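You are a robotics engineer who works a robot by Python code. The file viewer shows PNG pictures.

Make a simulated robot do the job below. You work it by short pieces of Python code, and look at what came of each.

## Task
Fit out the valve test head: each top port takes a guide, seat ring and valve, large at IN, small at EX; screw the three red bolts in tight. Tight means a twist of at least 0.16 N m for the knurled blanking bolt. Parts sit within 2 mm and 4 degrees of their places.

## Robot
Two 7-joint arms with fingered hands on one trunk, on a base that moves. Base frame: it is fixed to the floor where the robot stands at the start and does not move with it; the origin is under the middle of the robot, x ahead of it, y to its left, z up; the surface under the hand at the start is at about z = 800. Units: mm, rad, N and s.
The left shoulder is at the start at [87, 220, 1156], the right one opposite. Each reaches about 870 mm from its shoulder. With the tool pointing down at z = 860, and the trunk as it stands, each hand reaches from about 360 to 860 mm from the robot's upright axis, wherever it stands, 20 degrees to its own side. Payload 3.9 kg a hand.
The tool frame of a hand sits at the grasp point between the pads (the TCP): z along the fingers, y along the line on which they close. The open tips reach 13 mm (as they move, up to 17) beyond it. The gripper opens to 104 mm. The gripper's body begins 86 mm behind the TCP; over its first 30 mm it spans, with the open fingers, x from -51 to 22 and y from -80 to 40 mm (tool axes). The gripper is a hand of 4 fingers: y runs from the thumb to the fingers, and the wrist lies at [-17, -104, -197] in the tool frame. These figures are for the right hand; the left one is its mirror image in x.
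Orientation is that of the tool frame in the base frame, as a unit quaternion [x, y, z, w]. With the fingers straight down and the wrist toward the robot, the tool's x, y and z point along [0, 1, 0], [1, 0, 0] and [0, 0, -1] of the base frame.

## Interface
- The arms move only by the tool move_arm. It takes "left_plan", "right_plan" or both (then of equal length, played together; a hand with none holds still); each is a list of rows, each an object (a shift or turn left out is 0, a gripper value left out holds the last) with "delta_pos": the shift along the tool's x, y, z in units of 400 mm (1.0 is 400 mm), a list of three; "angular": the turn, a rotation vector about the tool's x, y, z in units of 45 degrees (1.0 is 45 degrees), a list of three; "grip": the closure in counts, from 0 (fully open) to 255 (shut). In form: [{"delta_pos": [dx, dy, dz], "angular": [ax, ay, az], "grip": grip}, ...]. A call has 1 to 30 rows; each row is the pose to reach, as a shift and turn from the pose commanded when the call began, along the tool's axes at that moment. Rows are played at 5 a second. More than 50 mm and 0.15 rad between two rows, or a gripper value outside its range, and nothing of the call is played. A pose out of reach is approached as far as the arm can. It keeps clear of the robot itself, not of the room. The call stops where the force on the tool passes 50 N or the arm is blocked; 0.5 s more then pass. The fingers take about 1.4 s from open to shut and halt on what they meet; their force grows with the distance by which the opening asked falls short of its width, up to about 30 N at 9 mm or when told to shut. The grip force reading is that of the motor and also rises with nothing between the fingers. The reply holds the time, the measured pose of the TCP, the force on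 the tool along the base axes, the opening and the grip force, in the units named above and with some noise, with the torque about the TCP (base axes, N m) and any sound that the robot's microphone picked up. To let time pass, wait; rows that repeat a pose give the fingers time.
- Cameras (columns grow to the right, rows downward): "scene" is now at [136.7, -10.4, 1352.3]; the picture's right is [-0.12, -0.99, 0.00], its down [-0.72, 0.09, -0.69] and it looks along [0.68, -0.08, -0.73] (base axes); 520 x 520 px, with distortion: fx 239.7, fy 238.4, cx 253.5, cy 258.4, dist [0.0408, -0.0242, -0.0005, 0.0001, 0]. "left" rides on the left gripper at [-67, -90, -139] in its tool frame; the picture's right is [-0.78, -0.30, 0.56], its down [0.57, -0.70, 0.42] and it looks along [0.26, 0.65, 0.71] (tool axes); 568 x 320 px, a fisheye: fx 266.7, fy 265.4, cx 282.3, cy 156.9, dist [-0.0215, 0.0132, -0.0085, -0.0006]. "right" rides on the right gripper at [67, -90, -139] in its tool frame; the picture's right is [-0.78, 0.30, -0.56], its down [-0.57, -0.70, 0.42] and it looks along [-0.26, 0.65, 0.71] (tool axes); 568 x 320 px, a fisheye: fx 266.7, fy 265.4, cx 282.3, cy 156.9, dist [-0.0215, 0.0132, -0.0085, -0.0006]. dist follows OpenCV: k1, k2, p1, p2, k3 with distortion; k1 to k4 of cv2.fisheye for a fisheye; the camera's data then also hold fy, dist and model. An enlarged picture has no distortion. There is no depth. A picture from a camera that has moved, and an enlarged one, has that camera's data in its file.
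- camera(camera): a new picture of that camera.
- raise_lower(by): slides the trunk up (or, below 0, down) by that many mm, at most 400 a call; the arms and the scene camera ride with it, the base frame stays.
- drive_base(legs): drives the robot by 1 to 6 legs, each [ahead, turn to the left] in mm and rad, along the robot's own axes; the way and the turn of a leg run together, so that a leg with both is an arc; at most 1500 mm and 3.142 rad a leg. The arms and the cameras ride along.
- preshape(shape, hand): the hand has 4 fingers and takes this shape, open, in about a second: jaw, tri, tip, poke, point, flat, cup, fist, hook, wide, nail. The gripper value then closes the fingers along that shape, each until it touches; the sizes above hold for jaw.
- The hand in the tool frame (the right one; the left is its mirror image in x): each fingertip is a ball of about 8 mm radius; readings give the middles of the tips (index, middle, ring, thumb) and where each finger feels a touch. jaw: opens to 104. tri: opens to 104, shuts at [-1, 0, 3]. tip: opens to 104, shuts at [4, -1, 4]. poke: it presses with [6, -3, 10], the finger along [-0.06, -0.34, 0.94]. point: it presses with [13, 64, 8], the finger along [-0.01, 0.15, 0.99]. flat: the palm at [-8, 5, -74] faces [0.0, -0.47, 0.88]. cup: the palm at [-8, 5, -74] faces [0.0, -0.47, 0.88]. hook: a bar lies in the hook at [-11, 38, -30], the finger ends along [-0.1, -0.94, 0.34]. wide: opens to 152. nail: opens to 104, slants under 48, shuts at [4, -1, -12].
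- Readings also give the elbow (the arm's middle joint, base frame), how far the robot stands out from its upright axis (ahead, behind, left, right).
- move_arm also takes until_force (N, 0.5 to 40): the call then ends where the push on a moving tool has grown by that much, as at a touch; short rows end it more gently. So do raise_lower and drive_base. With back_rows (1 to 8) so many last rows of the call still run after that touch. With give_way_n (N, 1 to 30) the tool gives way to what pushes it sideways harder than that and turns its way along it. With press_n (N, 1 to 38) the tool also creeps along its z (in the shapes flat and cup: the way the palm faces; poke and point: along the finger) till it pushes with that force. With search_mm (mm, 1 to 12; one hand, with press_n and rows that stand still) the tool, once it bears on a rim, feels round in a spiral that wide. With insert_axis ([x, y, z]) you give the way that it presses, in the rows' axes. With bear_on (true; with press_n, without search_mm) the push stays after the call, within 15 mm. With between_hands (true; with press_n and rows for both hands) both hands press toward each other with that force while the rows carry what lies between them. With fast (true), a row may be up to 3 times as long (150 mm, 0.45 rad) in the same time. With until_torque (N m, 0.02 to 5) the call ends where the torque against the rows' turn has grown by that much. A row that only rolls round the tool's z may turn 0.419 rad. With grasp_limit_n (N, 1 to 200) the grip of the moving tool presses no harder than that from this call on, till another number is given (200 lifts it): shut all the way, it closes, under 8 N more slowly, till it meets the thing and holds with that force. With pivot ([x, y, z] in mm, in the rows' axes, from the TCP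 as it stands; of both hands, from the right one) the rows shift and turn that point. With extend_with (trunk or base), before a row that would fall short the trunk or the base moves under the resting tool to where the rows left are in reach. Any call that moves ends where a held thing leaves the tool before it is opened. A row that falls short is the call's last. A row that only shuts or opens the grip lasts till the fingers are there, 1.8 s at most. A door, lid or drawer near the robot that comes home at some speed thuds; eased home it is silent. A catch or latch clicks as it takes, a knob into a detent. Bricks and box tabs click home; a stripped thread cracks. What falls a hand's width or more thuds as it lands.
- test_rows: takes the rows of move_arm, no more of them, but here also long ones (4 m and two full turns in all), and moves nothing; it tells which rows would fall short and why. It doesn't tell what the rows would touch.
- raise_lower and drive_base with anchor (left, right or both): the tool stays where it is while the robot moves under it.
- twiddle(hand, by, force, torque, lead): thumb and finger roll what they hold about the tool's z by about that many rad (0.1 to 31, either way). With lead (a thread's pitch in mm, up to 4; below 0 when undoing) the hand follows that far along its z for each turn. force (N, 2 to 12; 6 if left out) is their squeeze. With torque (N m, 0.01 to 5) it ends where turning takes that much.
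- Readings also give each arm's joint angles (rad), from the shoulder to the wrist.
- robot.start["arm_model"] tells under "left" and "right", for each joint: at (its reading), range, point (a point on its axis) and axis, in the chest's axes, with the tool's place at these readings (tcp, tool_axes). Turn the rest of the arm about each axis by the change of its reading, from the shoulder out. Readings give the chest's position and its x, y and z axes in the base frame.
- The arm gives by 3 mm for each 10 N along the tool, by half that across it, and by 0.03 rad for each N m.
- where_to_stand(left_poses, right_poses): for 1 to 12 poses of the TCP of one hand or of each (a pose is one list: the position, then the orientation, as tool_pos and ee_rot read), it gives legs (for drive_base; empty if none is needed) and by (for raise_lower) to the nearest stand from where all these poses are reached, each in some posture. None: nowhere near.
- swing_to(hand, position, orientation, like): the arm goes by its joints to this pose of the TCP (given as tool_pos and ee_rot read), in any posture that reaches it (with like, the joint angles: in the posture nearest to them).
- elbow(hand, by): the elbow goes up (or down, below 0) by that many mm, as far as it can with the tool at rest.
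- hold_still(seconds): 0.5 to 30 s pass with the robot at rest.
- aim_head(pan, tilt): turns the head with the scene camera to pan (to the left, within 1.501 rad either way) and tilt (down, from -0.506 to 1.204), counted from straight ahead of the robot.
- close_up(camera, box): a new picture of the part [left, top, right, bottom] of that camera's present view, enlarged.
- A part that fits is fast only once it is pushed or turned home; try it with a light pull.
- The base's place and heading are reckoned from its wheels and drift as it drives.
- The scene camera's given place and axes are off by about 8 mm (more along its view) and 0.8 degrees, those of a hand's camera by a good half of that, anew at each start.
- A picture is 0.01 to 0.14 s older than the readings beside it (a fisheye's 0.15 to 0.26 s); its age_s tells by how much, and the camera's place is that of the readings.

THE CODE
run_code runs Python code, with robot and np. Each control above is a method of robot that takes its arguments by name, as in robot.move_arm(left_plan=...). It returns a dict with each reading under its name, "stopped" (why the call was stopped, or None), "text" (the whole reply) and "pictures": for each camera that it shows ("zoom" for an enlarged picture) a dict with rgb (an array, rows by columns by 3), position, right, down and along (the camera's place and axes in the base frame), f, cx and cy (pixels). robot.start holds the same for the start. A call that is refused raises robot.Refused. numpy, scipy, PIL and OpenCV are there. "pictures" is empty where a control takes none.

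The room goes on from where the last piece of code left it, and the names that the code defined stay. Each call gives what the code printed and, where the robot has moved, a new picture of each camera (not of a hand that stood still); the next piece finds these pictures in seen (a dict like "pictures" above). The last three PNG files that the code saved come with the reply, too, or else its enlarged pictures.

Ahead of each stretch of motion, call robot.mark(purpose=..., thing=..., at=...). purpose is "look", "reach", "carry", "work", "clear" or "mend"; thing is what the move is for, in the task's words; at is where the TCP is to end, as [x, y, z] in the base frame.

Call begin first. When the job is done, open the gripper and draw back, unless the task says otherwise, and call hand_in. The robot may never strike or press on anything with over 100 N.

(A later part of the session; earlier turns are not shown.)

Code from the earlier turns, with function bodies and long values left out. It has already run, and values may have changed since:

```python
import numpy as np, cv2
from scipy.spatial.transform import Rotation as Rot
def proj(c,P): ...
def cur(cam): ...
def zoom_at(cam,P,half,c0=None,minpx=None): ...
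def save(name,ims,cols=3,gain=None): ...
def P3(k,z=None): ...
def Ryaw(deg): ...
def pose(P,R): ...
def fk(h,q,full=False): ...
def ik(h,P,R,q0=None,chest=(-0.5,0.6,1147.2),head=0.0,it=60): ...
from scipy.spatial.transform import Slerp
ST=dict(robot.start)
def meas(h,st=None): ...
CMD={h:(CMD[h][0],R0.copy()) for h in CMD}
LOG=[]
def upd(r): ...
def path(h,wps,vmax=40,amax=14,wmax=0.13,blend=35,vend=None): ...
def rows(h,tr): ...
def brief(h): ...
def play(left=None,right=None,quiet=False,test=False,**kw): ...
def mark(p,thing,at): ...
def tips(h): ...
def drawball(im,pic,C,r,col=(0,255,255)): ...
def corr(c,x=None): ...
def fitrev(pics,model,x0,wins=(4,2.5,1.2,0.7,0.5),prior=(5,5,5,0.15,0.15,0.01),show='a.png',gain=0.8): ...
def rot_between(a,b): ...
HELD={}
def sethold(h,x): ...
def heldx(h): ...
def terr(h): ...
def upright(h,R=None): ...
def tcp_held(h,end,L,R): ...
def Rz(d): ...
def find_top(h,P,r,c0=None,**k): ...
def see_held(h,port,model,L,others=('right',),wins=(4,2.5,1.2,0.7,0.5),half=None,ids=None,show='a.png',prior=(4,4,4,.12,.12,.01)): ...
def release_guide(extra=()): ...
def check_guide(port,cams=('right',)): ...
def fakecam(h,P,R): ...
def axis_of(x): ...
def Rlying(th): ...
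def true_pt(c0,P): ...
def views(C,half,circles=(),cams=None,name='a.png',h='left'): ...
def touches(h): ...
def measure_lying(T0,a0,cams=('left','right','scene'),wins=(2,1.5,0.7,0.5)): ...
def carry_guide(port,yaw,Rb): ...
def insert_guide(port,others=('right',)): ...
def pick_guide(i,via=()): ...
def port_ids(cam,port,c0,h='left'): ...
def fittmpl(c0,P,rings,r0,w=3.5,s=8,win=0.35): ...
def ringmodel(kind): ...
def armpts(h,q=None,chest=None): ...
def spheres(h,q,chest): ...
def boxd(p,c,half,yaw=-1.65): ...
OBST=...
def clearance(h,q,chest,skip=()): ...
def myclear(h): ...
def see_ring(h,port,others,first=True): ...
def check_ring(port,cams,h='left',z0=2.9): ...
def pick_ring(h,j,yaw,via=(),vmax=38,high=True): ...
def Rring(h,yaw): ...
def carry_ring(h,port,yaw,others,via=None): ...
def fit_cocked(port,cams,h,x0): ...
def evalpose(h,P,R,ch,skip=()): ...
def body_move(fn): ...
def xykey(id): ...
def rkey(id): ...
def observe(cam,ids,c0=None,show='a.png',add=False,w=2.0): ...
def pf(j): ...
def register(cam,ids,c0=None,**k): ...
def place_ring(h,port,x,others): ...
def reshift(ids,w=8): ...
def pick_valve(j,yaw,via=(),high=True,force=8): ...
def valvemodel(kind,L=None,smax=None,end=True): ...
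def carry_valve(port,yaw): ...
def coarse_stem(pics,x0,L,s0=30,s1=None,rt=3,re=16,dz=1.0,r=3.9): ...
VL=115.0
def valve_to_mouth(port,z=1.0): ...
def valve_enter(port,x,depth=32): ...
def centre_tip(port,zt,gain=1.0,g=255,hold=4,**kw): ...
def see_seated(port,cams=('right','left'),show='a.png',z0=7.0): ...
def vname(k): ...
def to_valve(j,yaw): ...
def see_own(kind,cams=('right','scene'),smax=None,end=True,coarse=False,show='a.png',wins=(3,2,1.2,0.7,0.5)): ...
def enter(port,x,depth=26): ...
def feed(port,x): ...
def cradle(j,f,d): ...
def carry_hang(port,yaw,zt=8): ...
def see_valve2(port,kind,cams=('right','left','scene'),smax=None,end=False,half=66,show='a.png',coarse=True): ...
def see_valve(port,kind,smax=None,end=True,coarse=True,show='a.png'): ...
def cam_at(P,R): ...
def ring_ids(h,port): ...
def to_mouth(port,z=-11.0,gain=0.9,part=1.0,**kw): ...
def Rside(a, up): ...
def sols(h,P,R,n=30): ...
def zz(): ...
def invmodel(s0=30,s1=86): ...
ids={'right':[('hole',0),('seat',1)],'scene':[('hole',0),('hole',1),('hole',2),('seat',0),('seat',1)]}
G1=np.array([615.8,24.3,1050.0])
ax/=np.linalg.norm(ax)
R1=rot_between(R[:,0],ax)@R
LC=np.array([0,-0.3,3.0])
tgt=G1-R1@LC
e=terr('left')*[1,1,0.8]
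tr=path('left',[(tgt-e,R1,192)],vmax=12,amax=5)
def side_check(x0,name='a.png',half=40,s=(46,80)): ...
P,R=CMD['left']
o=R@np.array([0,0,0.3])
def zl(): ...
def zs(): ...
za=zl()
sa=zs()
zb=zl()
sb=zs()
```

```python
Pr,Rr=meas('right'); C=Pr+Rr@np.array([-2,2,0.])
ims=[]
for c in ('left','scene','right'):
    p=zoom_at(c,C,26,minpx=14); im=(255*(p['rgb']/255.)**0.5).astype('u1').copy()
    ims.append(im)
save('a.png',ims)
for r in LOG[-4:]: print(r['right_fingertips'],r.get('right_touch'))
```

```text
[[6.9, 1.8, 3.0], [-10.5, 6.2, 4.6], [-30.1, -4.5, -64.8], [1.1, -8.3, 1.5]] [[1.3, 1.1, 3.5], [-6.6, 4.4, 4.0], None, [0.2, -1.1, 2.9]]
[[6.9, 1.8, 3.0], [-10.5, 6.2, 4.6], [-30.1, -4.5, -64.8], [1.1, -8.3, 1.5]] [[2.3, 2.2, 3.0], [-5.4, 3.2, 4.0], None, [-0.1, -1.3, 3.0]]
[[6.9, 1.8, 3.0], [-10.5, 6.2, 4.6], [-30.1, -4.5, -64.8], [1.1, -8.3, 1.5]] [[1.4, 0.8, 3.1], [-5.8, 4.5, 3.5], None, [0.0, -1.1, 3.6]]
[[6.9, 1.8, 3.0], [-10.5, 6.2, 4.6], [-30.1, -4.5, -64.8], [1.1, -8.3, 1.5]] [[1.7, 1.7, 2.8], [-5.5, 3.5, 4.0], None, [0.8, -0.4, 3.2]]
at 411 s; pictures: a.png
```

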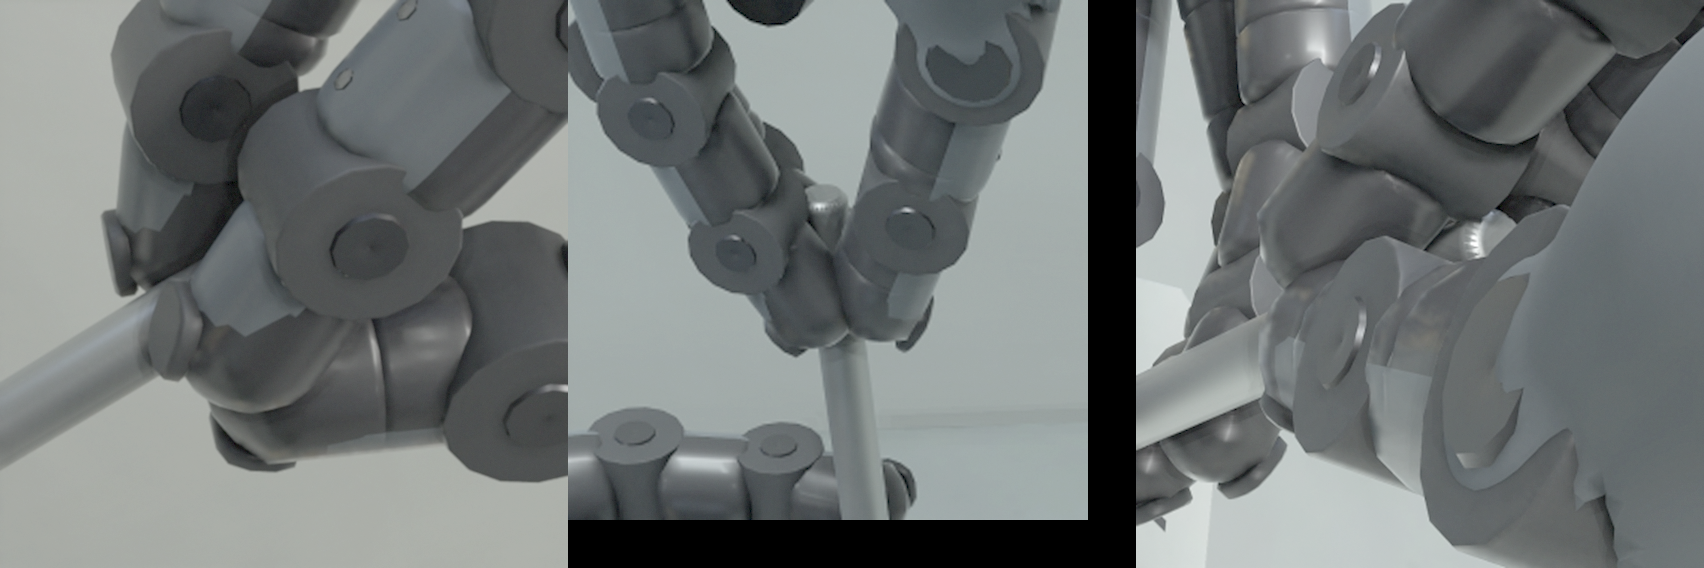

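```python
P,R=CMD['left']; play(left=[(P,R,255)]*3,grasp_limit_n=18); print(ST['left_fingertips'],ST.get('left_touch'))
P,R=CMD['right']; u=-ax+np.array([0,0.02,0])
mark('mend','large valve',meas('right')[0]+u*24)
tr=[(P+u*z,R,255) for z in (0,0.5,2,4,6.5,9)]
r=play(right=tr+[tr[-1]],grasp_limit_n=1,until_force=12); brief('left')
print(ST['right_fingertips'],ST.get('right_touch')); print(ST['left_fingertips'],ST.get('left_touch'))
save('a.png',[zb['rgb'],zl()['rgb'],sb['rgb'],zs()['rgb']],2,gain=0.6)
```

```text
[left t=411.5] pos [ 614.3   26.7 1049.7] err [-1.875 -0.476  2.325] rot [-0.49  0.13  0.01] F [-1.3, 0.0, -0.4] T [0.01, -0.01, 0.02] gap 4.5 gf 18.1 stop: None
[[-7.3, 9.0, 4.5], [10.7, 9.6, 3.1], [29.6, -5.0, -65.3], [0.1, -10.6, 2.8]] [[-6.9, 3.5, 3.4], [11.1, 3.4, 2.3], None, [0.5, -4.4, 2.0]]
[right t=413.2] pos [ 616.7   23.9 1120.6] err [-2.745  1.837  1.343] rot [ 0.09 -0.13  0.3 ] F [0.7, 0.3, -2.1] T [-0.02, 0.0, 0.0] gap 0.0 gf 1.1 stop: None
[left t=413.2] pos [ 614.3   26.6 1049.9] err [-1.875 -0.576  2.525] rot [-0.47 -0.09  0.02] F [-1.2, -0.6, 0.8] T [0.02, -0.1, 0.0] gap 4.6 gf 18.1 stop: None
[[6.2, 4.1, 3.9], [-11.1, 7.0, 4.8], [-30.5, -5.9, -55.9], [-0.3, -10.5, 2.6]] [[0.9, 1.7, 4.2], [-6.1, 4.1, 4.6], None, [-1.8, -3.0, 3.3]]
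[[-7.0, 9.1, 3.0], [10.7, 9.6, 3.1], [29.6, -5.0, -65.3], [0.1, -10.6, 2.8]] [[-6.6, 3.1, 2.5], [10.8, 4.0, 3.8], None, [0.1, -3.6, 2.9]]
at 413 s; pictures: scene, right, a.png
```

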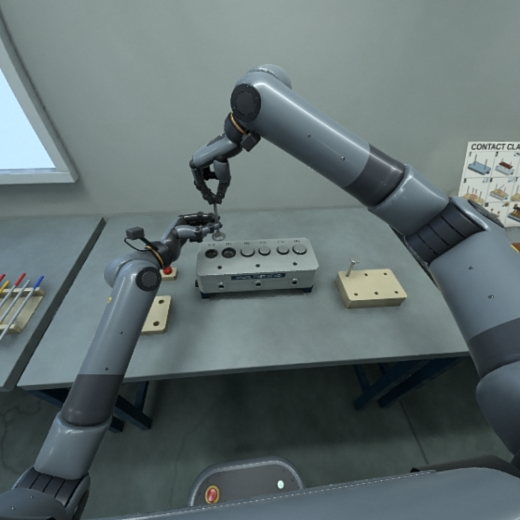

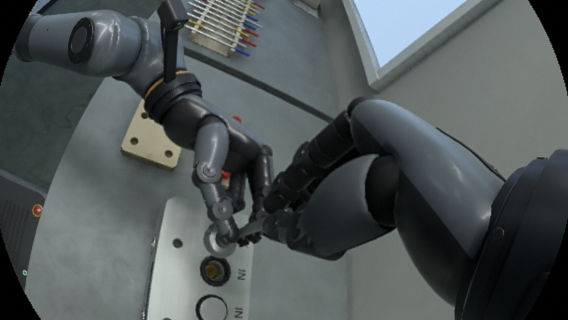

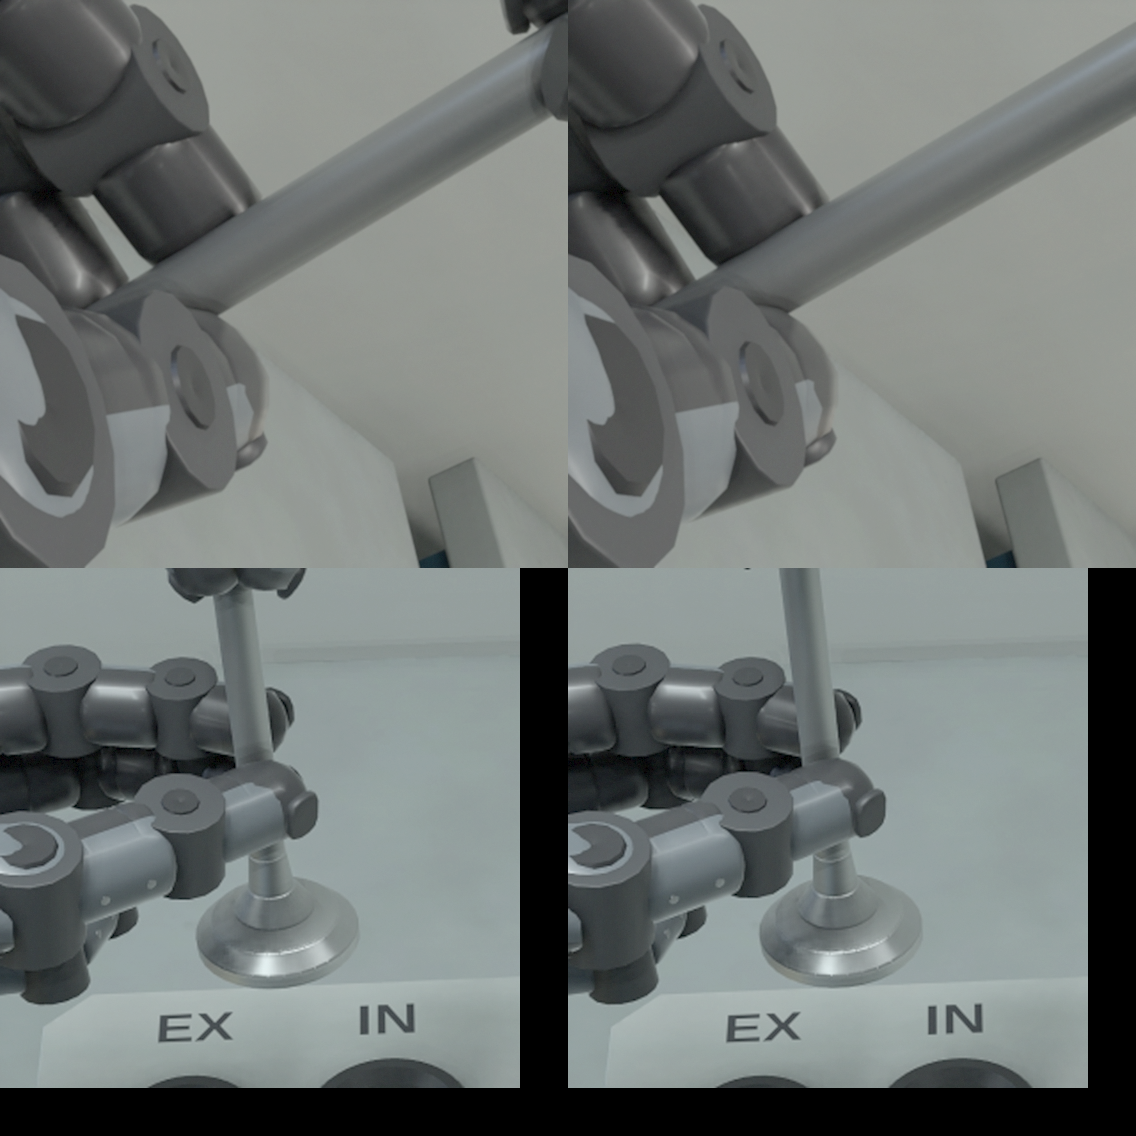

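```python
P,R=CMD['right']; PV=np.array([630,-140,1030.]); RV=Ryaw(42)
mark('clear','large valve',PV)
pre=[(P+u*z,R,255) for z in (3,8,14)]
keep=CMD['right']; CMD['right']=(pre[-1][0],R)
tr=path('right',[(P+u*34+[0,-6,0],R,235),(PV+[0,10,95],RV,170),(PV-terr('right')*0,RV,149)],vmax=34,amax=12,blend=30); CMD['right']=keep
print(len(tr),play(right=pre+tr,test=True)[:60])
play(right=pre+tr,grasp_limit_n=8); print(ST['left_fingertips'],ST.get('left_touch'))
# left roll
P,R=CMD['left']; RD=Rside(-55,False); Pp=P3(('port',1))
HELD['left']=dict(top=np.array([42.,-0.3,2.6]),ax=np.array([-1.,0,0]))
hov=tcp_held('left',Pp+[0,0,16],VL,RD)-terr('left')*[1,1,0.5]
rv=Rot.from_matrix(RD@R.T).as_rotvec(); print(rv,np.degrees(np.linalg.norm(rv)))
for sg in (1,-1):
    axr=rv/np.linalg.norm(rv); ang=np.linalg.norm(rv) if sg==1 else np.linalg.norm(rv)-2*np.pi
    Rm=Rot.from_rotvec(axr*ang/2).as_matrix()@R; print(sg,np.degrees(ang),'tool y at mid',Rm[:,1].round(2))
    if Rm[2,1]>0: RM=Rm
trL=path('left',[((P+hov)/2*[1,1,0]+[0,0,1052],RM),(hov+[0,0,22],RD),(hov,RD)],vmax=20,amax=8,wmax=0.142,blend=10)
print(len(trL),max(Rot.from_matrix(trL[i+1][1]@trL[i][1].T).magnitude() for i in range(len(trL)-1)))
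print(play(left=trL,test=True))
q=np.array(ST['left_joint angles']); ch=np.array(ST['chest position'])
for t in trL[::3]+[trL[-1],(trL[-1][0]*[1,1,0]+[0,0,953],RD)]:
    q,e=ik('left',t[0],t[1],q,chest=ch); print(q.round(2),round(e,1),clearance('left',q,ch),(fk('left',q,True)[2][3]+ch).round())
```

```text
11 every row is in reach
right fingertips at the last pose, as 
[right t=416.4] pos [ 627.4 -136.1 1030.9] err [-2.6  3.9  0.9] rot [0.3  0.12 0.35] F [-0.7, 0.1, -0.1] T [-0.02, 0.04, -0.02] gap 41.6 gf 0.0 stop: None
[[-8.7, 8.7, 2.7], [11.2, 8.4, 3.1], [29.6, -5.0, -65.3], [0.5, -8.5, 2.8]] [[-7.6, 5.1, 2.8], [11.3, 4.0, 1.3], None, [0.1, -4.2, 1.6]]
[-1.165  2.813  0.012] 174.43699314173574
1 174.43699314173574 tool y at mid [ 0.04 -0.21 -0.98]
-1 -185.56300685826426 tool y at mid [ 0.13 -0.19  0.97]
27 0.1391346491630138
left hand would fall short: row 24, 25, 26, 27 (row 24: joint 5, 7 at its end (1 is at the shoulder); short by 2.0 mm and 0.157 rad; another posture of the arm reaches the last pose; with extend_with the robot looks for a place from which the rows are in reach)
left fingertips at the last pose, as now bent (base frame): [[637.0, -2.0, 1004.0], [637.0, -2.0, 1023.0], [609.0, 62.0, 1041.0], [651.0, 9.0, 1011.0]]
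[ 0.17  0.24 -0.25  2.    0.9  -0.62  1.12] 0.0 (66, 'hand', 'head') [155. 282. 925.]
[ 0.22  0.42 -0.33  1.95  1.19 -0.35  0.66] 0.0 (55, 'hand', 'head') [168. 328. 943.]
[ 0.26  0.41 -0.23  1.85  1.85 -0.42 -0.33] 0.0 (44, 'hand', 'head') [182. 325. 947.]
[ 0.3   0.23 -0.06  1.72  1.97 -0.74 -0.92] 0.0 (51, 'hand', 'head') [194. 280. 938.]
[ 0.38  0.17  0.03  1.59  2.02 -0.99 -1.36] 0.0 (53, 'hand', 'head') [216. 263. 945.]
[ 0.47  0.17  0.07  1.48  2.02 -1.19 -1.76] 0.0 (48, 'cam', 'head') [239. 259. 957.]
[ 0.54  0.19  0.07  1.42  1.97 -1.35 -2.11] 0.0 (46, 'cam', 'head') [257. 260. 970.]
[ 0.58  0.21  0.04  1.41  1.88 -1.44 -2.45] 0.0 (59, 'cam', 'head') [269. 264. 980.]
[ 0.59  0.23  0.    1.42  1.79 -1.47 -2.72] 0.0 (68, 'hand', 'head') [271. 268. 982.]
[ 0.58  0.22 -0.    1.4   1.79 -1.47 -2.75] 0.0 (55, 'hand', 'head') [269. 266. 980.]
[ 0.57  0.2  -0.01  1.26  1.78 -1.49 -2.9 ] 0.1 (0, 'hand', 'head') [266. 261. 977.]
at 416 s; pictures: scene, right
```

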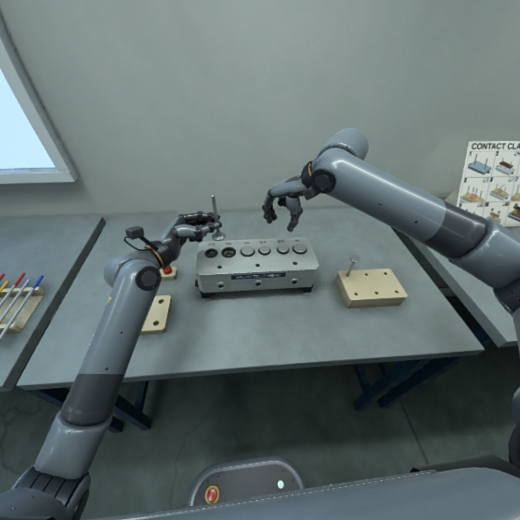

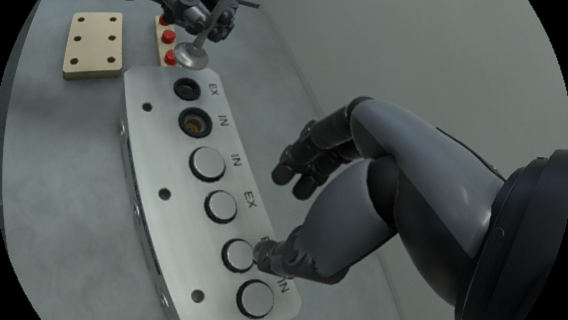

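```python
brief('left')
save('a.png',[zb['rgb'],zl()['rgb'],sb['rgb'],zs()['rgb']],2,gain=0.6)
def rollpath(a,zt=16,zm=1052):
    P,R=CMD['left']; RD=Rside(a,False)
    hov=tcp_held('left',Pp+[0,0,zt],VL,RD)-terr('left')*[1,1,0.5]
    rv=Rot.from_matrix(RD@R.T).as_rotvec()
    for sg in (1,-1):
        axr=rv/np.linalg.norm(rv); ang=np.linalg.norm(rv) if sg==1 else np.linalg.norm(rv)-2*np.pi
        Rm=Rot.from_rotvec(axr*ang/2).as_matrix()@R
        if Rm[2,1]>0: RM=Rm
    return path('left',[((P+hov)/2*[1,1,0]+[0,0,zm],RM),(hov+[0,0,22],RD),(hov,RD)],vmax=20,amax=8,wmax=0.142,blend=10)
for a in (-45,-35,-25,-15,-5):
    t=rollpath(a); ex=[(t[-1][0]*[1,1,0]+[0,0,953],t[-1][1]@Rot.from_rotvec([0,0,-0.06]).as_matrix(),255),(t[-1][0]*[1,1,0]+[0,0,953],t[-1][1]@Rot.from_rotvec([0,0,0.06]).as_matrix(),255)]
    print(a,len(t),play(left=t+ex,test=True).split('\n')[0])
```

```text
[left t=416.4] pos [ 614.3   26.7 1049.5] err [-1.875 -0.476  2.125] rot [-0.55  0.19  0.08] F [0.0, 0.1, -0.4] T [-0.01, -0.01, 0.0] gap 4.7 gf 18.0 stop: None
-45 27 left hand would fall short: row 24, 25, 26, 27, 28 (row 24: joint 5, 7 at its end (1 is at the shoulder); short by 2.0 mm and 0.175 rad; another posture of the arm reaches the last pose; with extend_with the robot looks for a place from which the rows are in reach)
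-35 27 left hand would fall short: row 24, 25, 26, 27, 28, 29 (row 24: the arm would meet the robot's body; short by 1.0 mm and 0.873 rad; another posture of the arm reaches the last pose; with extend_with the robot looks for a place from which the rows are in reach)
-25 27 left hand would fall short: row 24, 25, 26, 27, 28, 29 (row 24: the arm would meet the robot's body; short by 1.0 mm and 0.925 rad; another posture of the arm reaches the last pose; with extend_with the robot looks for a place from which the rows are in reach)
-15 27 left hand would fall short: row 24, 25, 26, 27, 28, 29 (row 24: the arm would meet the robot's body; short by 0.0 mm and 0.977 rad; another posture of the arm reaches the last pose; with extend_with the robot looks for a place from which the rows are in reach)
-5 27 left hand would fall short: row 24, 25, 26, 27, 28, 29 (row 24: the arm would meet the robot's body; short by 0.0 mm and 1.012 rad; another posture of the arm reaches the last pose; with extend_with the robot looks for a place from which the rows are in reach)
at 416 s; pictures: scene, a.png
```

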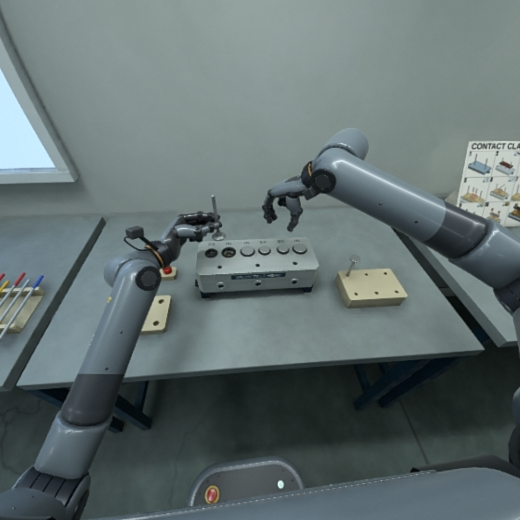

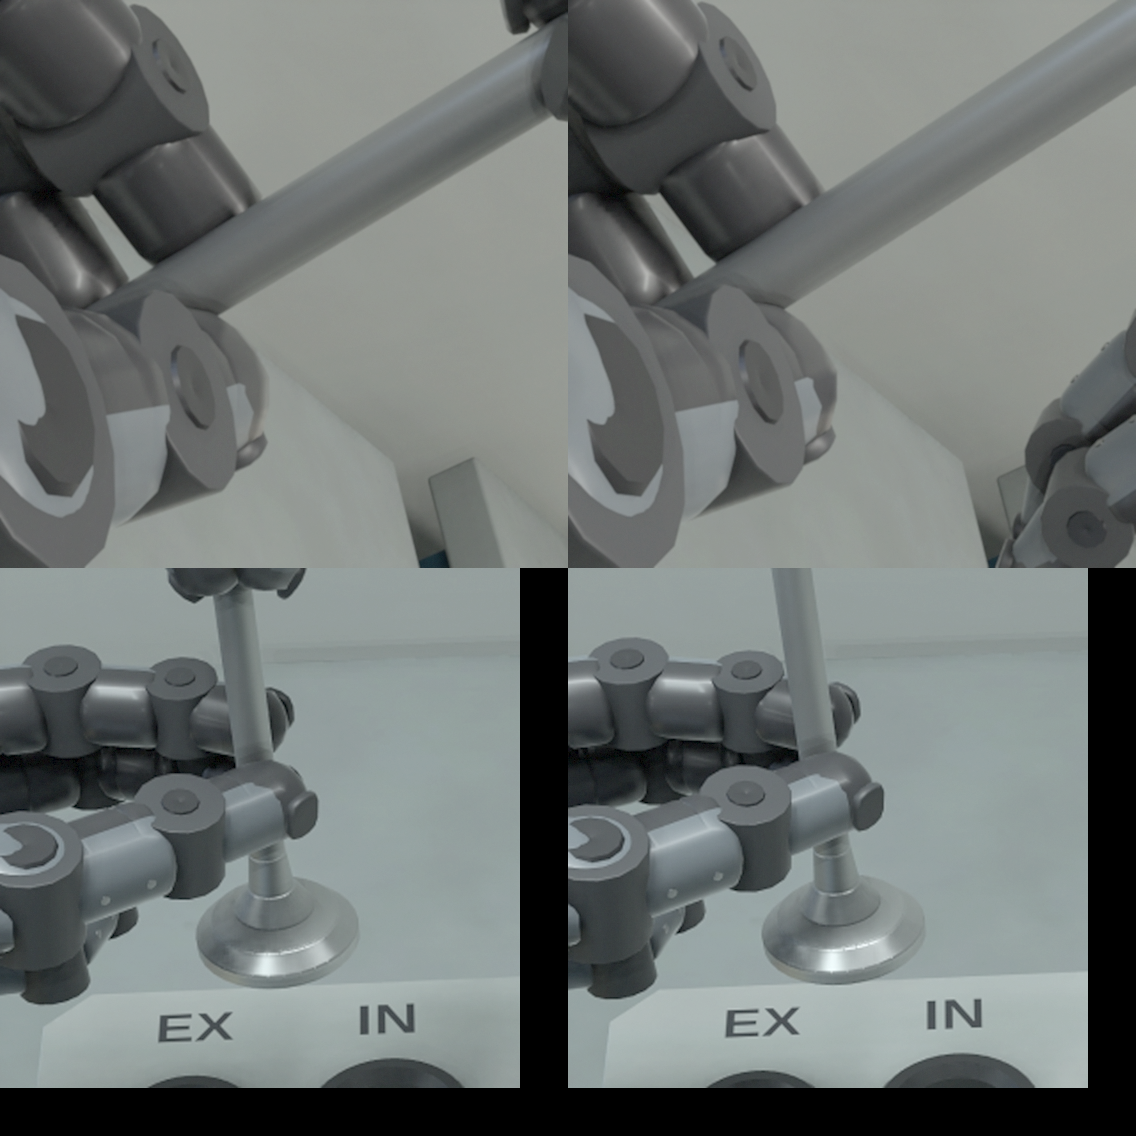

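```python
_rows0=rows
def rows(h,tr):
    out=_rows0(h,tr); prev=np.zeros(3)
    for r in out:
        v=np.array(r['angular'],float); n=np.linalg.norm(v)
        if n>2:
            alt=v/n*(n-8)
            if np.linalg.norm(alt-prev)<np.linalg.norm(v-prev): v=alt
        r['angular']=v.tolist(); prev=v
    return out
for a in (-55,-45,-35,-25,-15):
    t=rollpath(a); ex=[(t[-1][0]*[1,1,0]+[0,0,953],t[-1][1]@Rot.from_rotvec([0,0,-0.06]).as_matrix(),255),(t[-1][0]*[1,1,0]+[0,0,953],t[-1][1]@Rot.from_rotvec([0,0,0.06]).as_matrix(),255)]
    print(a,len(t),play(left=t+ex,test=True).split('\n')[0])
    q=np.array(ST['left_joint angles'])
    for w in t+ex[:1]: q,e=ik('left',w[0],w[1],q,chest=ch)
    print('   ',q.round(2),e)
```

```text
-55 27 every row is in reach
    [ 0.57  0.2  -0.01  1.24  1.81 -1.49 -2.87] 0.0012842348282110848
-45 27 every row is in reach
    [ 0.43  0.24 -0.09  1.46  1.81 -1.23 -2.81] 0.10844751887413834
-35 27 every row is in reach
    [ 0.75  0.86 -1.22  1.52  0.29  0.6  -0.79] 0.1081021665631409
-25 27 every row is in reach
    [ 0.56  0.79 -1.02  1.65  0.27  0.34 -0.9 ] 0.0005347069168722934
-15 27 every row is in reach
    [ 0.35  0.59 -0.79  1.67 -0.12  0.16 -0.75] 0.0004015704397720454
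at 416 s; pictures: scene
```

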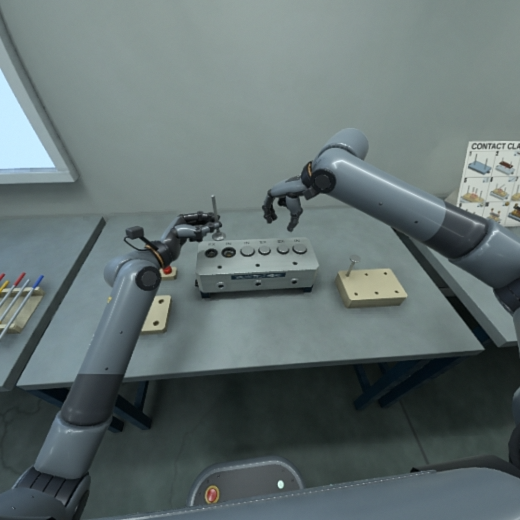

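```python
OBST['bolts']=(np.array([677,264,819.]),np.array([20.,85,19]),-1.65); OBST['table']=(np.array([650,0,780.]),np.array([300.,900,21]),-1.65); OBST['rack']=(np.array([500,270,812.]),np.array([70.,90,22]),-1.65)
t=rollpath(-50); q=np.array(ST['left_joint angles']); worst=[]
for w in t+[(t[-1][0]*[1,1,0]+[0,0,955],t[-1][1])]:
    q,e=ik('left',w[0],w[1],q,chest=ch); worst.append(clearance('left',q,ch))
print(min(worst[:-1]),worst[-1],clearance('left',q,ch,skip=('hand',)),q.round(2))
print(play(left=t,test=True).split('\n')[0])
assert min(worst[:-1])[0]>25
mark('mend','large valve',t[-1][0])
play(left=t+[t[-1]]*3,grasp_limit_n=14)
print(ST['left_fingertips'],ST.get('left_touch'),ST['left_joint angles'],myclear('left'))
cs={c:cur(c) for c in ('left','right','scene')}
pics={c:zoom_at(c,Pp+[0,0,65],80,cs[c]) for c in cs}
save('a.png',[p['rgb'] for p in pics.values()],gain=0.8)
```

```text
(44, 'cam', 'head') (3, 'hand', 'head') (16, 'j7', 'head') [ 0.5   0.23 -0.06  1.38  1.78 -1.36 -2.86]
every row is in reach
[left t=422.4] pos [ 643.1    4.5 1011.8] err [-0.626 -1.089  3.71 ] rot [-0.33  0.24  0.24] F [-0.4, -0.4, -0.6] T [-0.02, 0.02, -0.02] gap 3.9 gf 13.9 stop: None
[[-7.7, 9.1, 3.5], [11.2, 8.4, 3.1], [29.6, -5.0, -65.3], [-0.3, -9.6, 2.9]] [[-8.1, 4.1, 2.7], [10.8, 4.1, 3.4], None, [-0.3, -3.7, 2.1]] [0.506, 0.243, -0.04, 1.522, 1.768, -1.346, -2.702] (59, 'hand', 'head')
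at 422 s; pictures: scene, left, a.png
```

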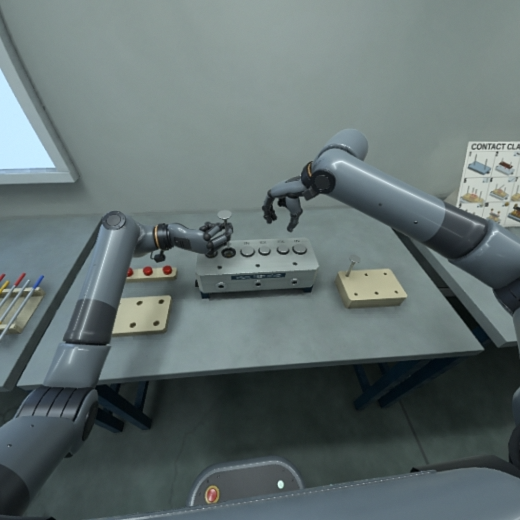

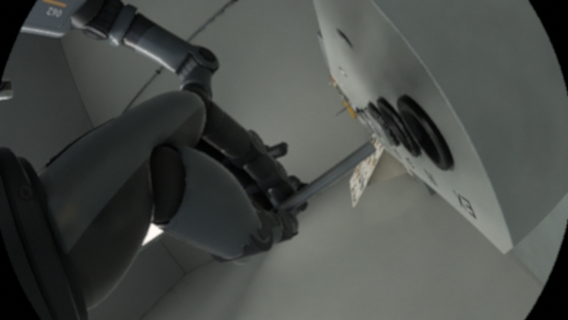

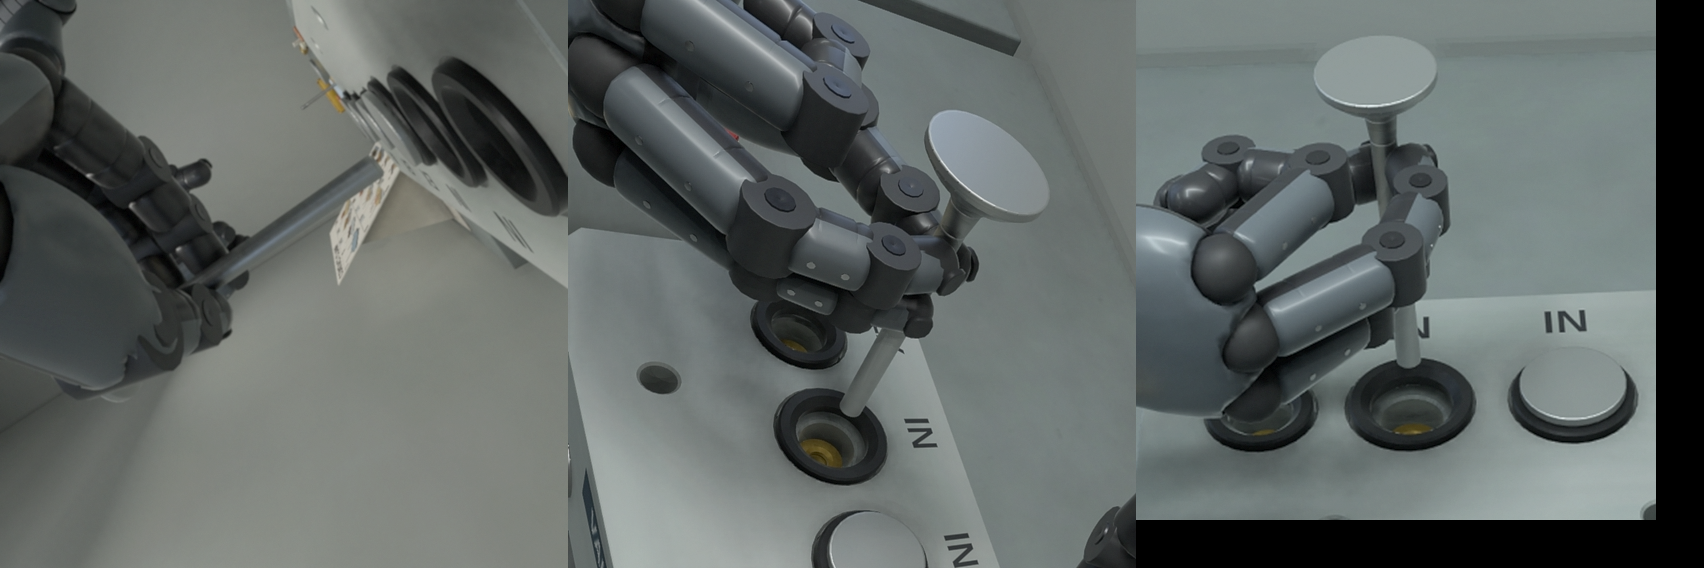

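```python
IDS={'right':[('hole',0),('hole',1),('seat',1)],'scene':[('hole',1),('hole',2),('seat',1),('hole',0)]}
def see_side(s0=82,s1=111,end=True,left=False,show='a.png',dzs=(-1.5,0,1.5)):
    h='left'; x0=heldx(h); pics=[]
    for c in ('right','scene')+(('left',) if left else ()):
        k=register(c,IDS[c]) if c in IDS else cur(c); pics.append(zoom_at(c,x0[:3]+axis_of(x0)*(s1*0.5),66,k))
    M=valvemodel('IN',smax=s1,end=end); M[2]['s']=(s0,s1); M[2]['n']=14
    x1=coarse_stem(pics,x0,VL,s0=s0,s1=s1,rt=0,re=5) ; best=None
    for st in [x1,x0]:
      for dz in dzs:
        x,sd,stats,ims=fitrev(pics,M,st+[0,0,dz,0,0,0],wins=(2.2,1.3,0.8,0.5),prior=(3,3,3,.05,.05,.01),show=None); sc=sum(int(q.split('/')[0]) for q in stats)
        if best is None or sc>best[0]: best=(sc,x,stats,ims)
    sc,x,stats,ims=best; save(show,ims,3)
    print(' valve',x,'moved',(x-x0)[:5],stats,'tip-port',x[:3]+axis_of(x)*VL-P3(('port',1)))
    sethold(h,x); return x,stats
x,stats=see_side(left=True)
```

```text
reg right [-0.02  0.18 -0.04] [ 0.3  0.1 -0.1] {'h0': 0.5, 'h1': 0.2, 's1': 1.1}
 reg scene [-0.01 -0.   -0.01] [-0.  0. -0.] {'h1': 0.5, 'h2': 0.4, 'h0': 0.4}
 valve [ 645.       5.476 1055.357   -0.015   -0.026    0.   ] moved [-0.001  2.775  1.557 -0.015 -0.026] ['66/74', '67/74', '19/74'] tip-port [-0.429 -0.824 20.255]
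held {'top': array([43.557, -2.083,  0.474]), 'ax': array([-1.   ,  0.028,  0.011])}
at 422 s; pictures: a.png
```

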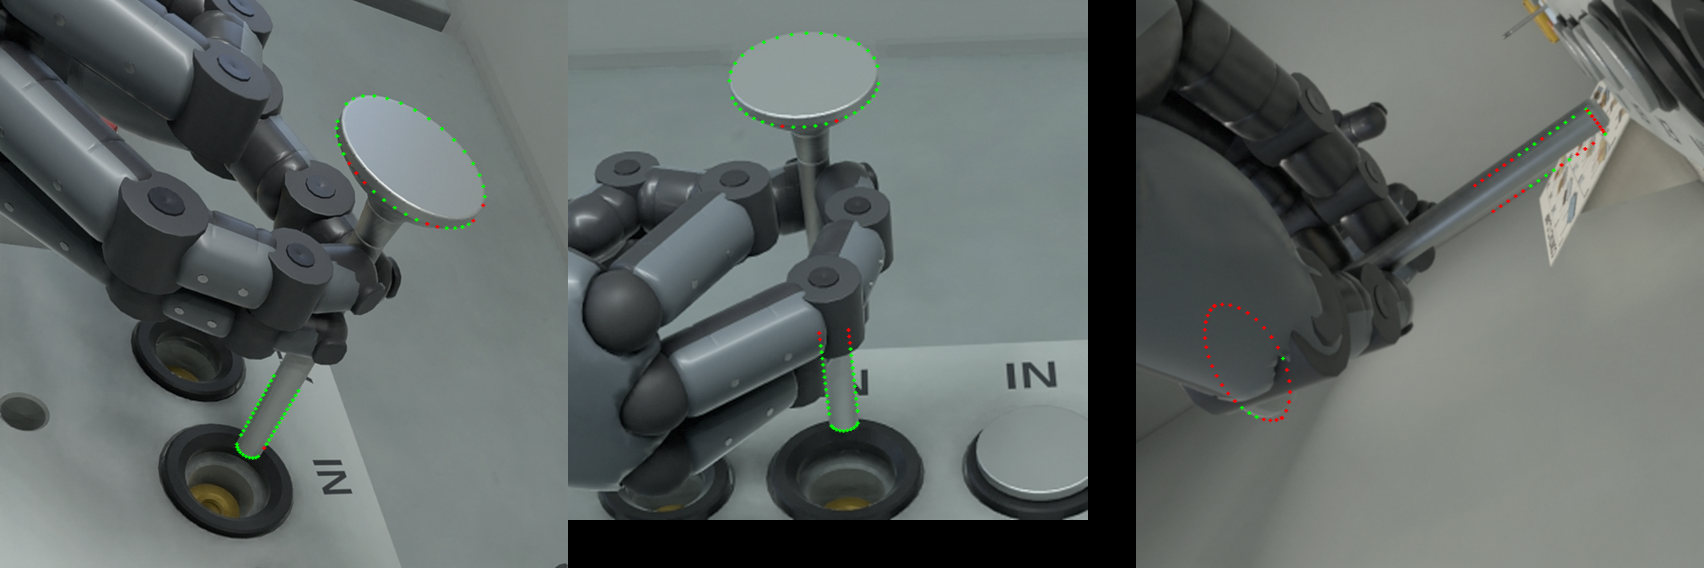

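```python
h='left'; Pp=P3(('port',1)); P,R=CMD[h]; Et=HELD[h]['top']+HELD[h]['ax']*VL; R1=upright(h)
E0=meas(h)[0]+R@Et; d=Pp+[0,0,-11.5]-E0; sl=Slerp([0,1],Rot.from_matrix([R,R1])); tr=[]
for sx,sz in ((0.25,0.07),(0.6,0.25),(0.9,0.5),(1,0.74),(1,0.92),(1,1)):
    Rk=sl(sx).as_matrix(); tr.append((P+R@Et-Rk@Et+np.r_[d[:2]*sx*0.7,d[2]*sz],Rk,255))
print(play(left=tr,test=True).split('\n')[0])
play(left=tr+[tr[-1]]*3,until_force=4); print(ST['left_fingertips'],ST.get('left_touch'),ST['left_joint angles'],myclear('left'))
x,stats=see_side(s0=86,s1=98,end=False)
```

```text
every row is in reach
[left t=424.7] pos [641.9   4.9 979.7] err [-1.085  0.589  3.348] rot [-0.35  0.39  0.24] F [-0.2, 0.3, -1.6] T [0.0, -0.03, 0.02] gap 3.9 gf 14.3 stop: None
[[-7.7, 9.1, 3.5], [11.2, 8.4, 3.1], [29.6, -5.0, -65.3], [-0.3, -9.6, 2.9]] [[-7.8, 3.8, 2.6], [10.9, 4.4, 2.7], None, [0.1, -3.6, 1.7]] [0.487, 0.232, -0.054, 1.473, 1.752, -1.353, -2.787] (27, 'hand', 'head')
 reg right [-0.02  0.13 -0.01] [ 0.4  0.1 -0. ] {'h0': 0.2, 'h1': 0.1}
 reg scene [-0.01  0.   -0.01] [-0.  0. -0.] {'h1': 0.5, 'h2': 0.4, 'h0': 0.4}
 valve [ 644.092    3.895 1022.164   -0.044   -0.054    0.   ] moved [ 0.927 -0.85  -1.127 -0.044 -0.054] ['51/64', '40/64'] tip-port [ -4.704  -5.638 -12.71 ]
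held {'top': array([42.439, -2.216,  1.733]), 'ax': array([-0.995,  0.096,  0.024])}
at 425 s; pictures: scene, left, a.png
```

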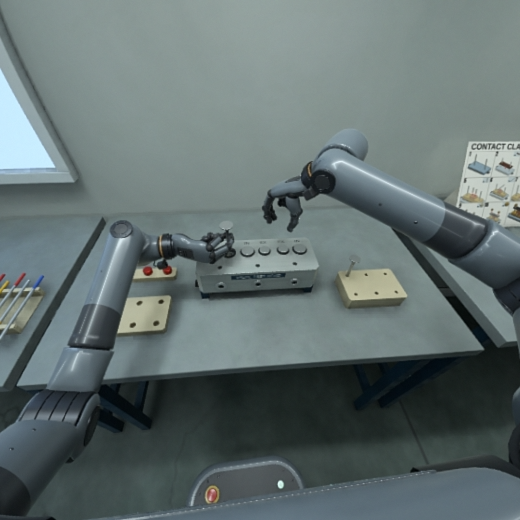

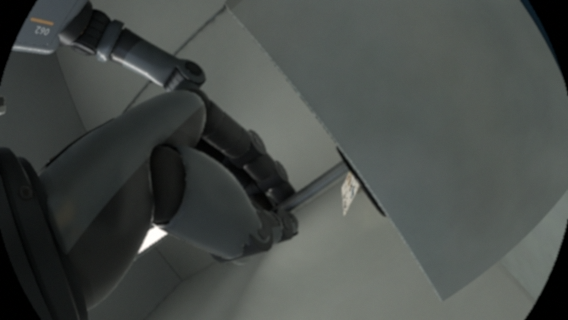

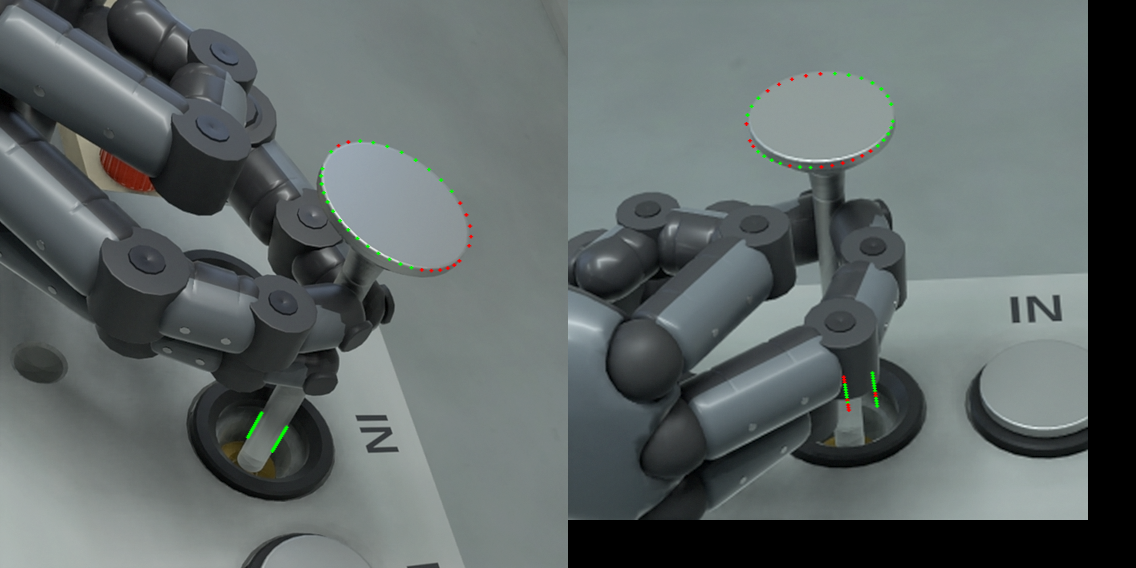

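```python
HELD['left']=dict(top=np.array([43.0,-2.1,0.8]),ax=np.array([-1,0.028,0.011])); HELD['left']['ax']/=np.linalg.norm(HELD['left']['ax'])
x,stats=see_side(s0=99,s1=110,end=True)
```

```text
reg right [-0.02  0.13 -0.01] [ 0.4  0.1 -0. ] {'h0': 0.2, 'h1': 0.1}
 reg scene [-0.01  0.   -0.01] [-0.  0. -0.] {'h1': 0.5, 'h2': 0.4, 'h0': 0.4}
 valve [ 642.955    2.968 1021.74     0.001   -0.002    0.   ] moved [-0.44  -1.552 -0.991  0.    -0.002] ['50/74', '41/74'] tip-port [ -0.72   -0.621 -13.413]
held {'top': array([42.056, -0.738,  1.716]), 'ax': array([-1.   ,  0.029,  0.013])}
at 425 s; pictures: a.png
```

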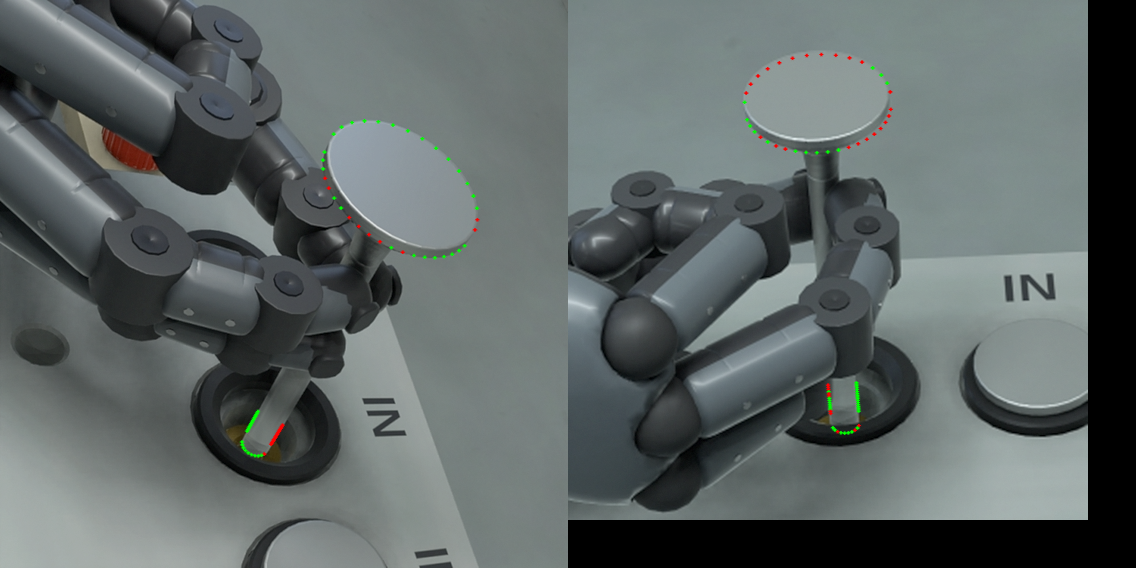

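```python
P,R=CMD['left']; c=np.array([0.3,0.3,0])
tr=[(P+c+[0,0,-z],R,255) for z in (2,4.5,7,10,14,18,22,25.5,28)]
print(play(left=tr,test=True).split('\n')[0])
z0=x[2]
play(left=tr+[tr[-1]]*3,until_force=4); print(ST['left_fingertips'],ST.get('left_touch'),ST.get('left_mean force'),myclear('left'))
x0=heldx('left'); pics=[]
for c_ in ('right','scene'):
    k=register(c_,IDS[c_]); pics.append(zoom_at(c_,x0[:3]-[0,0,35],60,k))
x,sd,stats,ims=fitrev(pics,valvemodel('IN')[:2],x0,wins=(2.2,1.3,0.8,0.5),prior=(3,3,3,.02,.02,.01),show='a.png')
print(x[:3]-Pp,x[3:5],stats,'went down',z0-x[2],'tip depth',Pp[2]-(x[2]-VL))
```

```text
every row is in reach
[left t=427.2] pos [641.9   4.7 951.6] err [-1.385  0.089  3.248] rot [-0.31  0.29  0.13] F [-0.1, -0.2, -1.4] T [0.0, -0.04, 0.01] gap 3.9 gf 14.2 stop: None
[[-7.7, 9.1, 3.5], [11.2, 8.4, 3.1], [29.6, -5.0, -65.3], [-0.3, -9.6, 2.9]] [[-7.8, 4.0, 2.4], [10.9, 4.2, 4.0], None, [-0.1, -4.1, 0.9]] [-0.25, -0.07, -1.09] (1, 'hand', 'head')
 reg right [-0.04  0.13 -0.04] [0.3 0.1 0.1] {'h1': 0.1}
 reg scene [-0.01 -0.   -0.03] [-0.   0.  -0.1] {'h1': 0.5, 'h2': 0.4}
[-0.603 -0.665 73.723] [0.009 0.004] ['24/36', '31/36'] went down 27.864081361916647 tip depth 41.2773320727448
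at 427 s; pictures: scene, left, a.png
```

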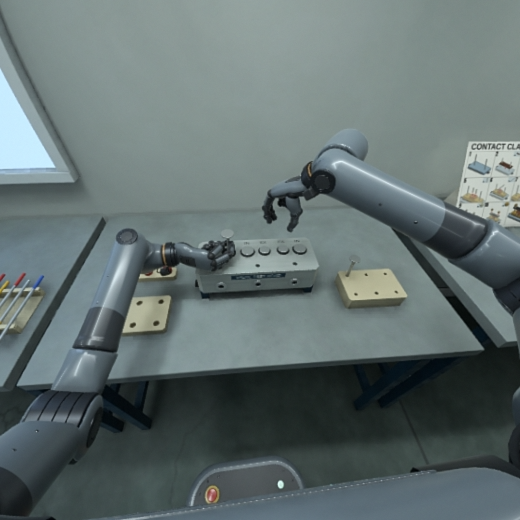

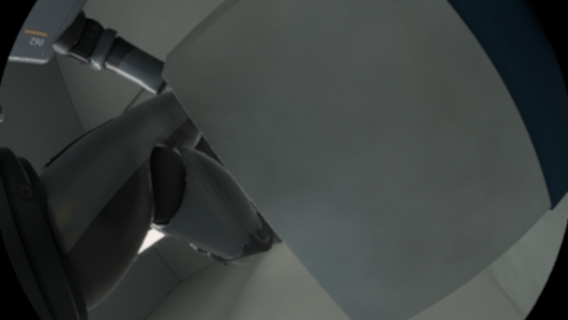

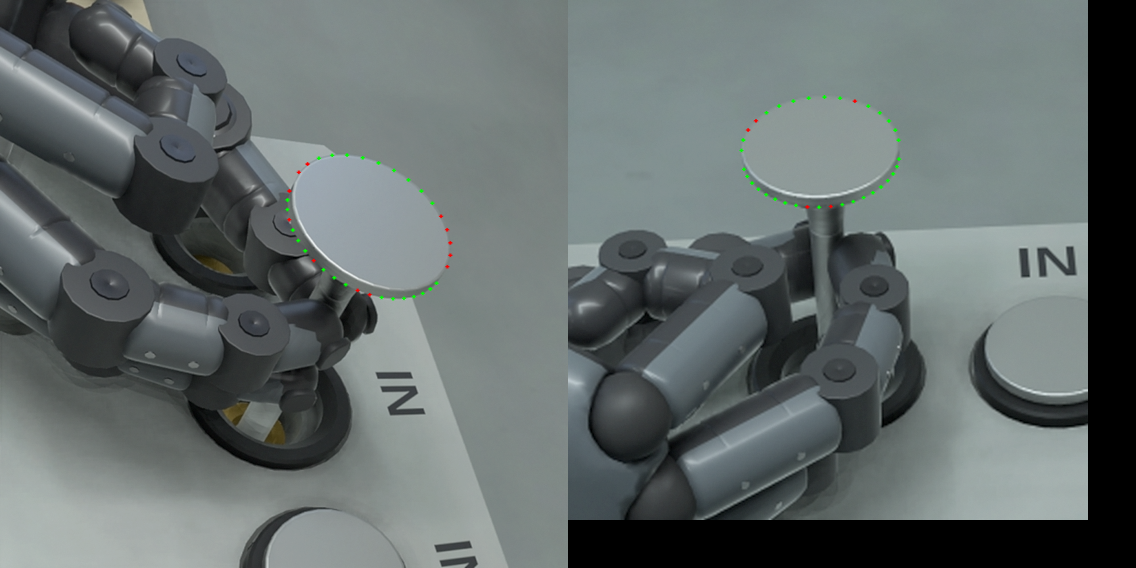

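```python
P,R=CMD['left']; mark('clear','large valve',meas('left')[0])
tr=[(P,R,g) for g in (232,215,200,185,170,155,140,125,125,125,125)]
r=play(left=tr); print(ST['left_fingertips'],[l for l in r['text'].split('\n') if 'sound' in l.lower()])
pics=[]
for c_ in ('right','scene'):
    k=register(c_,IDS[c_][:2]); pics.append(zoom_at(c_,Pp+[0,0,20],55,k))
x,sd,stats,ims=fitrev(pics,valvemodel('IN')[:2],np.r_[Pp+[0,0,6.8],0,0,0],wins=(1.5,1,0.6,0.4),prior=(3,3,3,.02,.02,.01),show='a.png')
print(x[:3]-Pp,x[3:5],stats)
```

```text
[left t=431.4] pos [641.9   4.8 951.9] err [-1.385  0.189  3.548] rot [-0.35  0.39  0.24] F [0.0, -0.9, 0.1] T [0.01, 0.01, 0.02] gap 51.8 gf 0.0 stop: None
[[-10.1, 33.6, 4.2], [11.0, 34.0, 3.3], [29.5, -6.9, -54.2], [0.6, -35.6, 2.5]] []
 reg right [-0.03  0.14 -0.03] [0.3 0.1 0.1] {'h1': 0.1}
 reg scene [-0.01  0.   -0.02] [-0.   0.  -0.1] {'h1': 0.5, 'h2': 0.4}
[-0.103 -0.225  6.776] [-0.001 -0.002] ['24/36', '20/36']
at 431 s; pictures: scene, left, a.png
```

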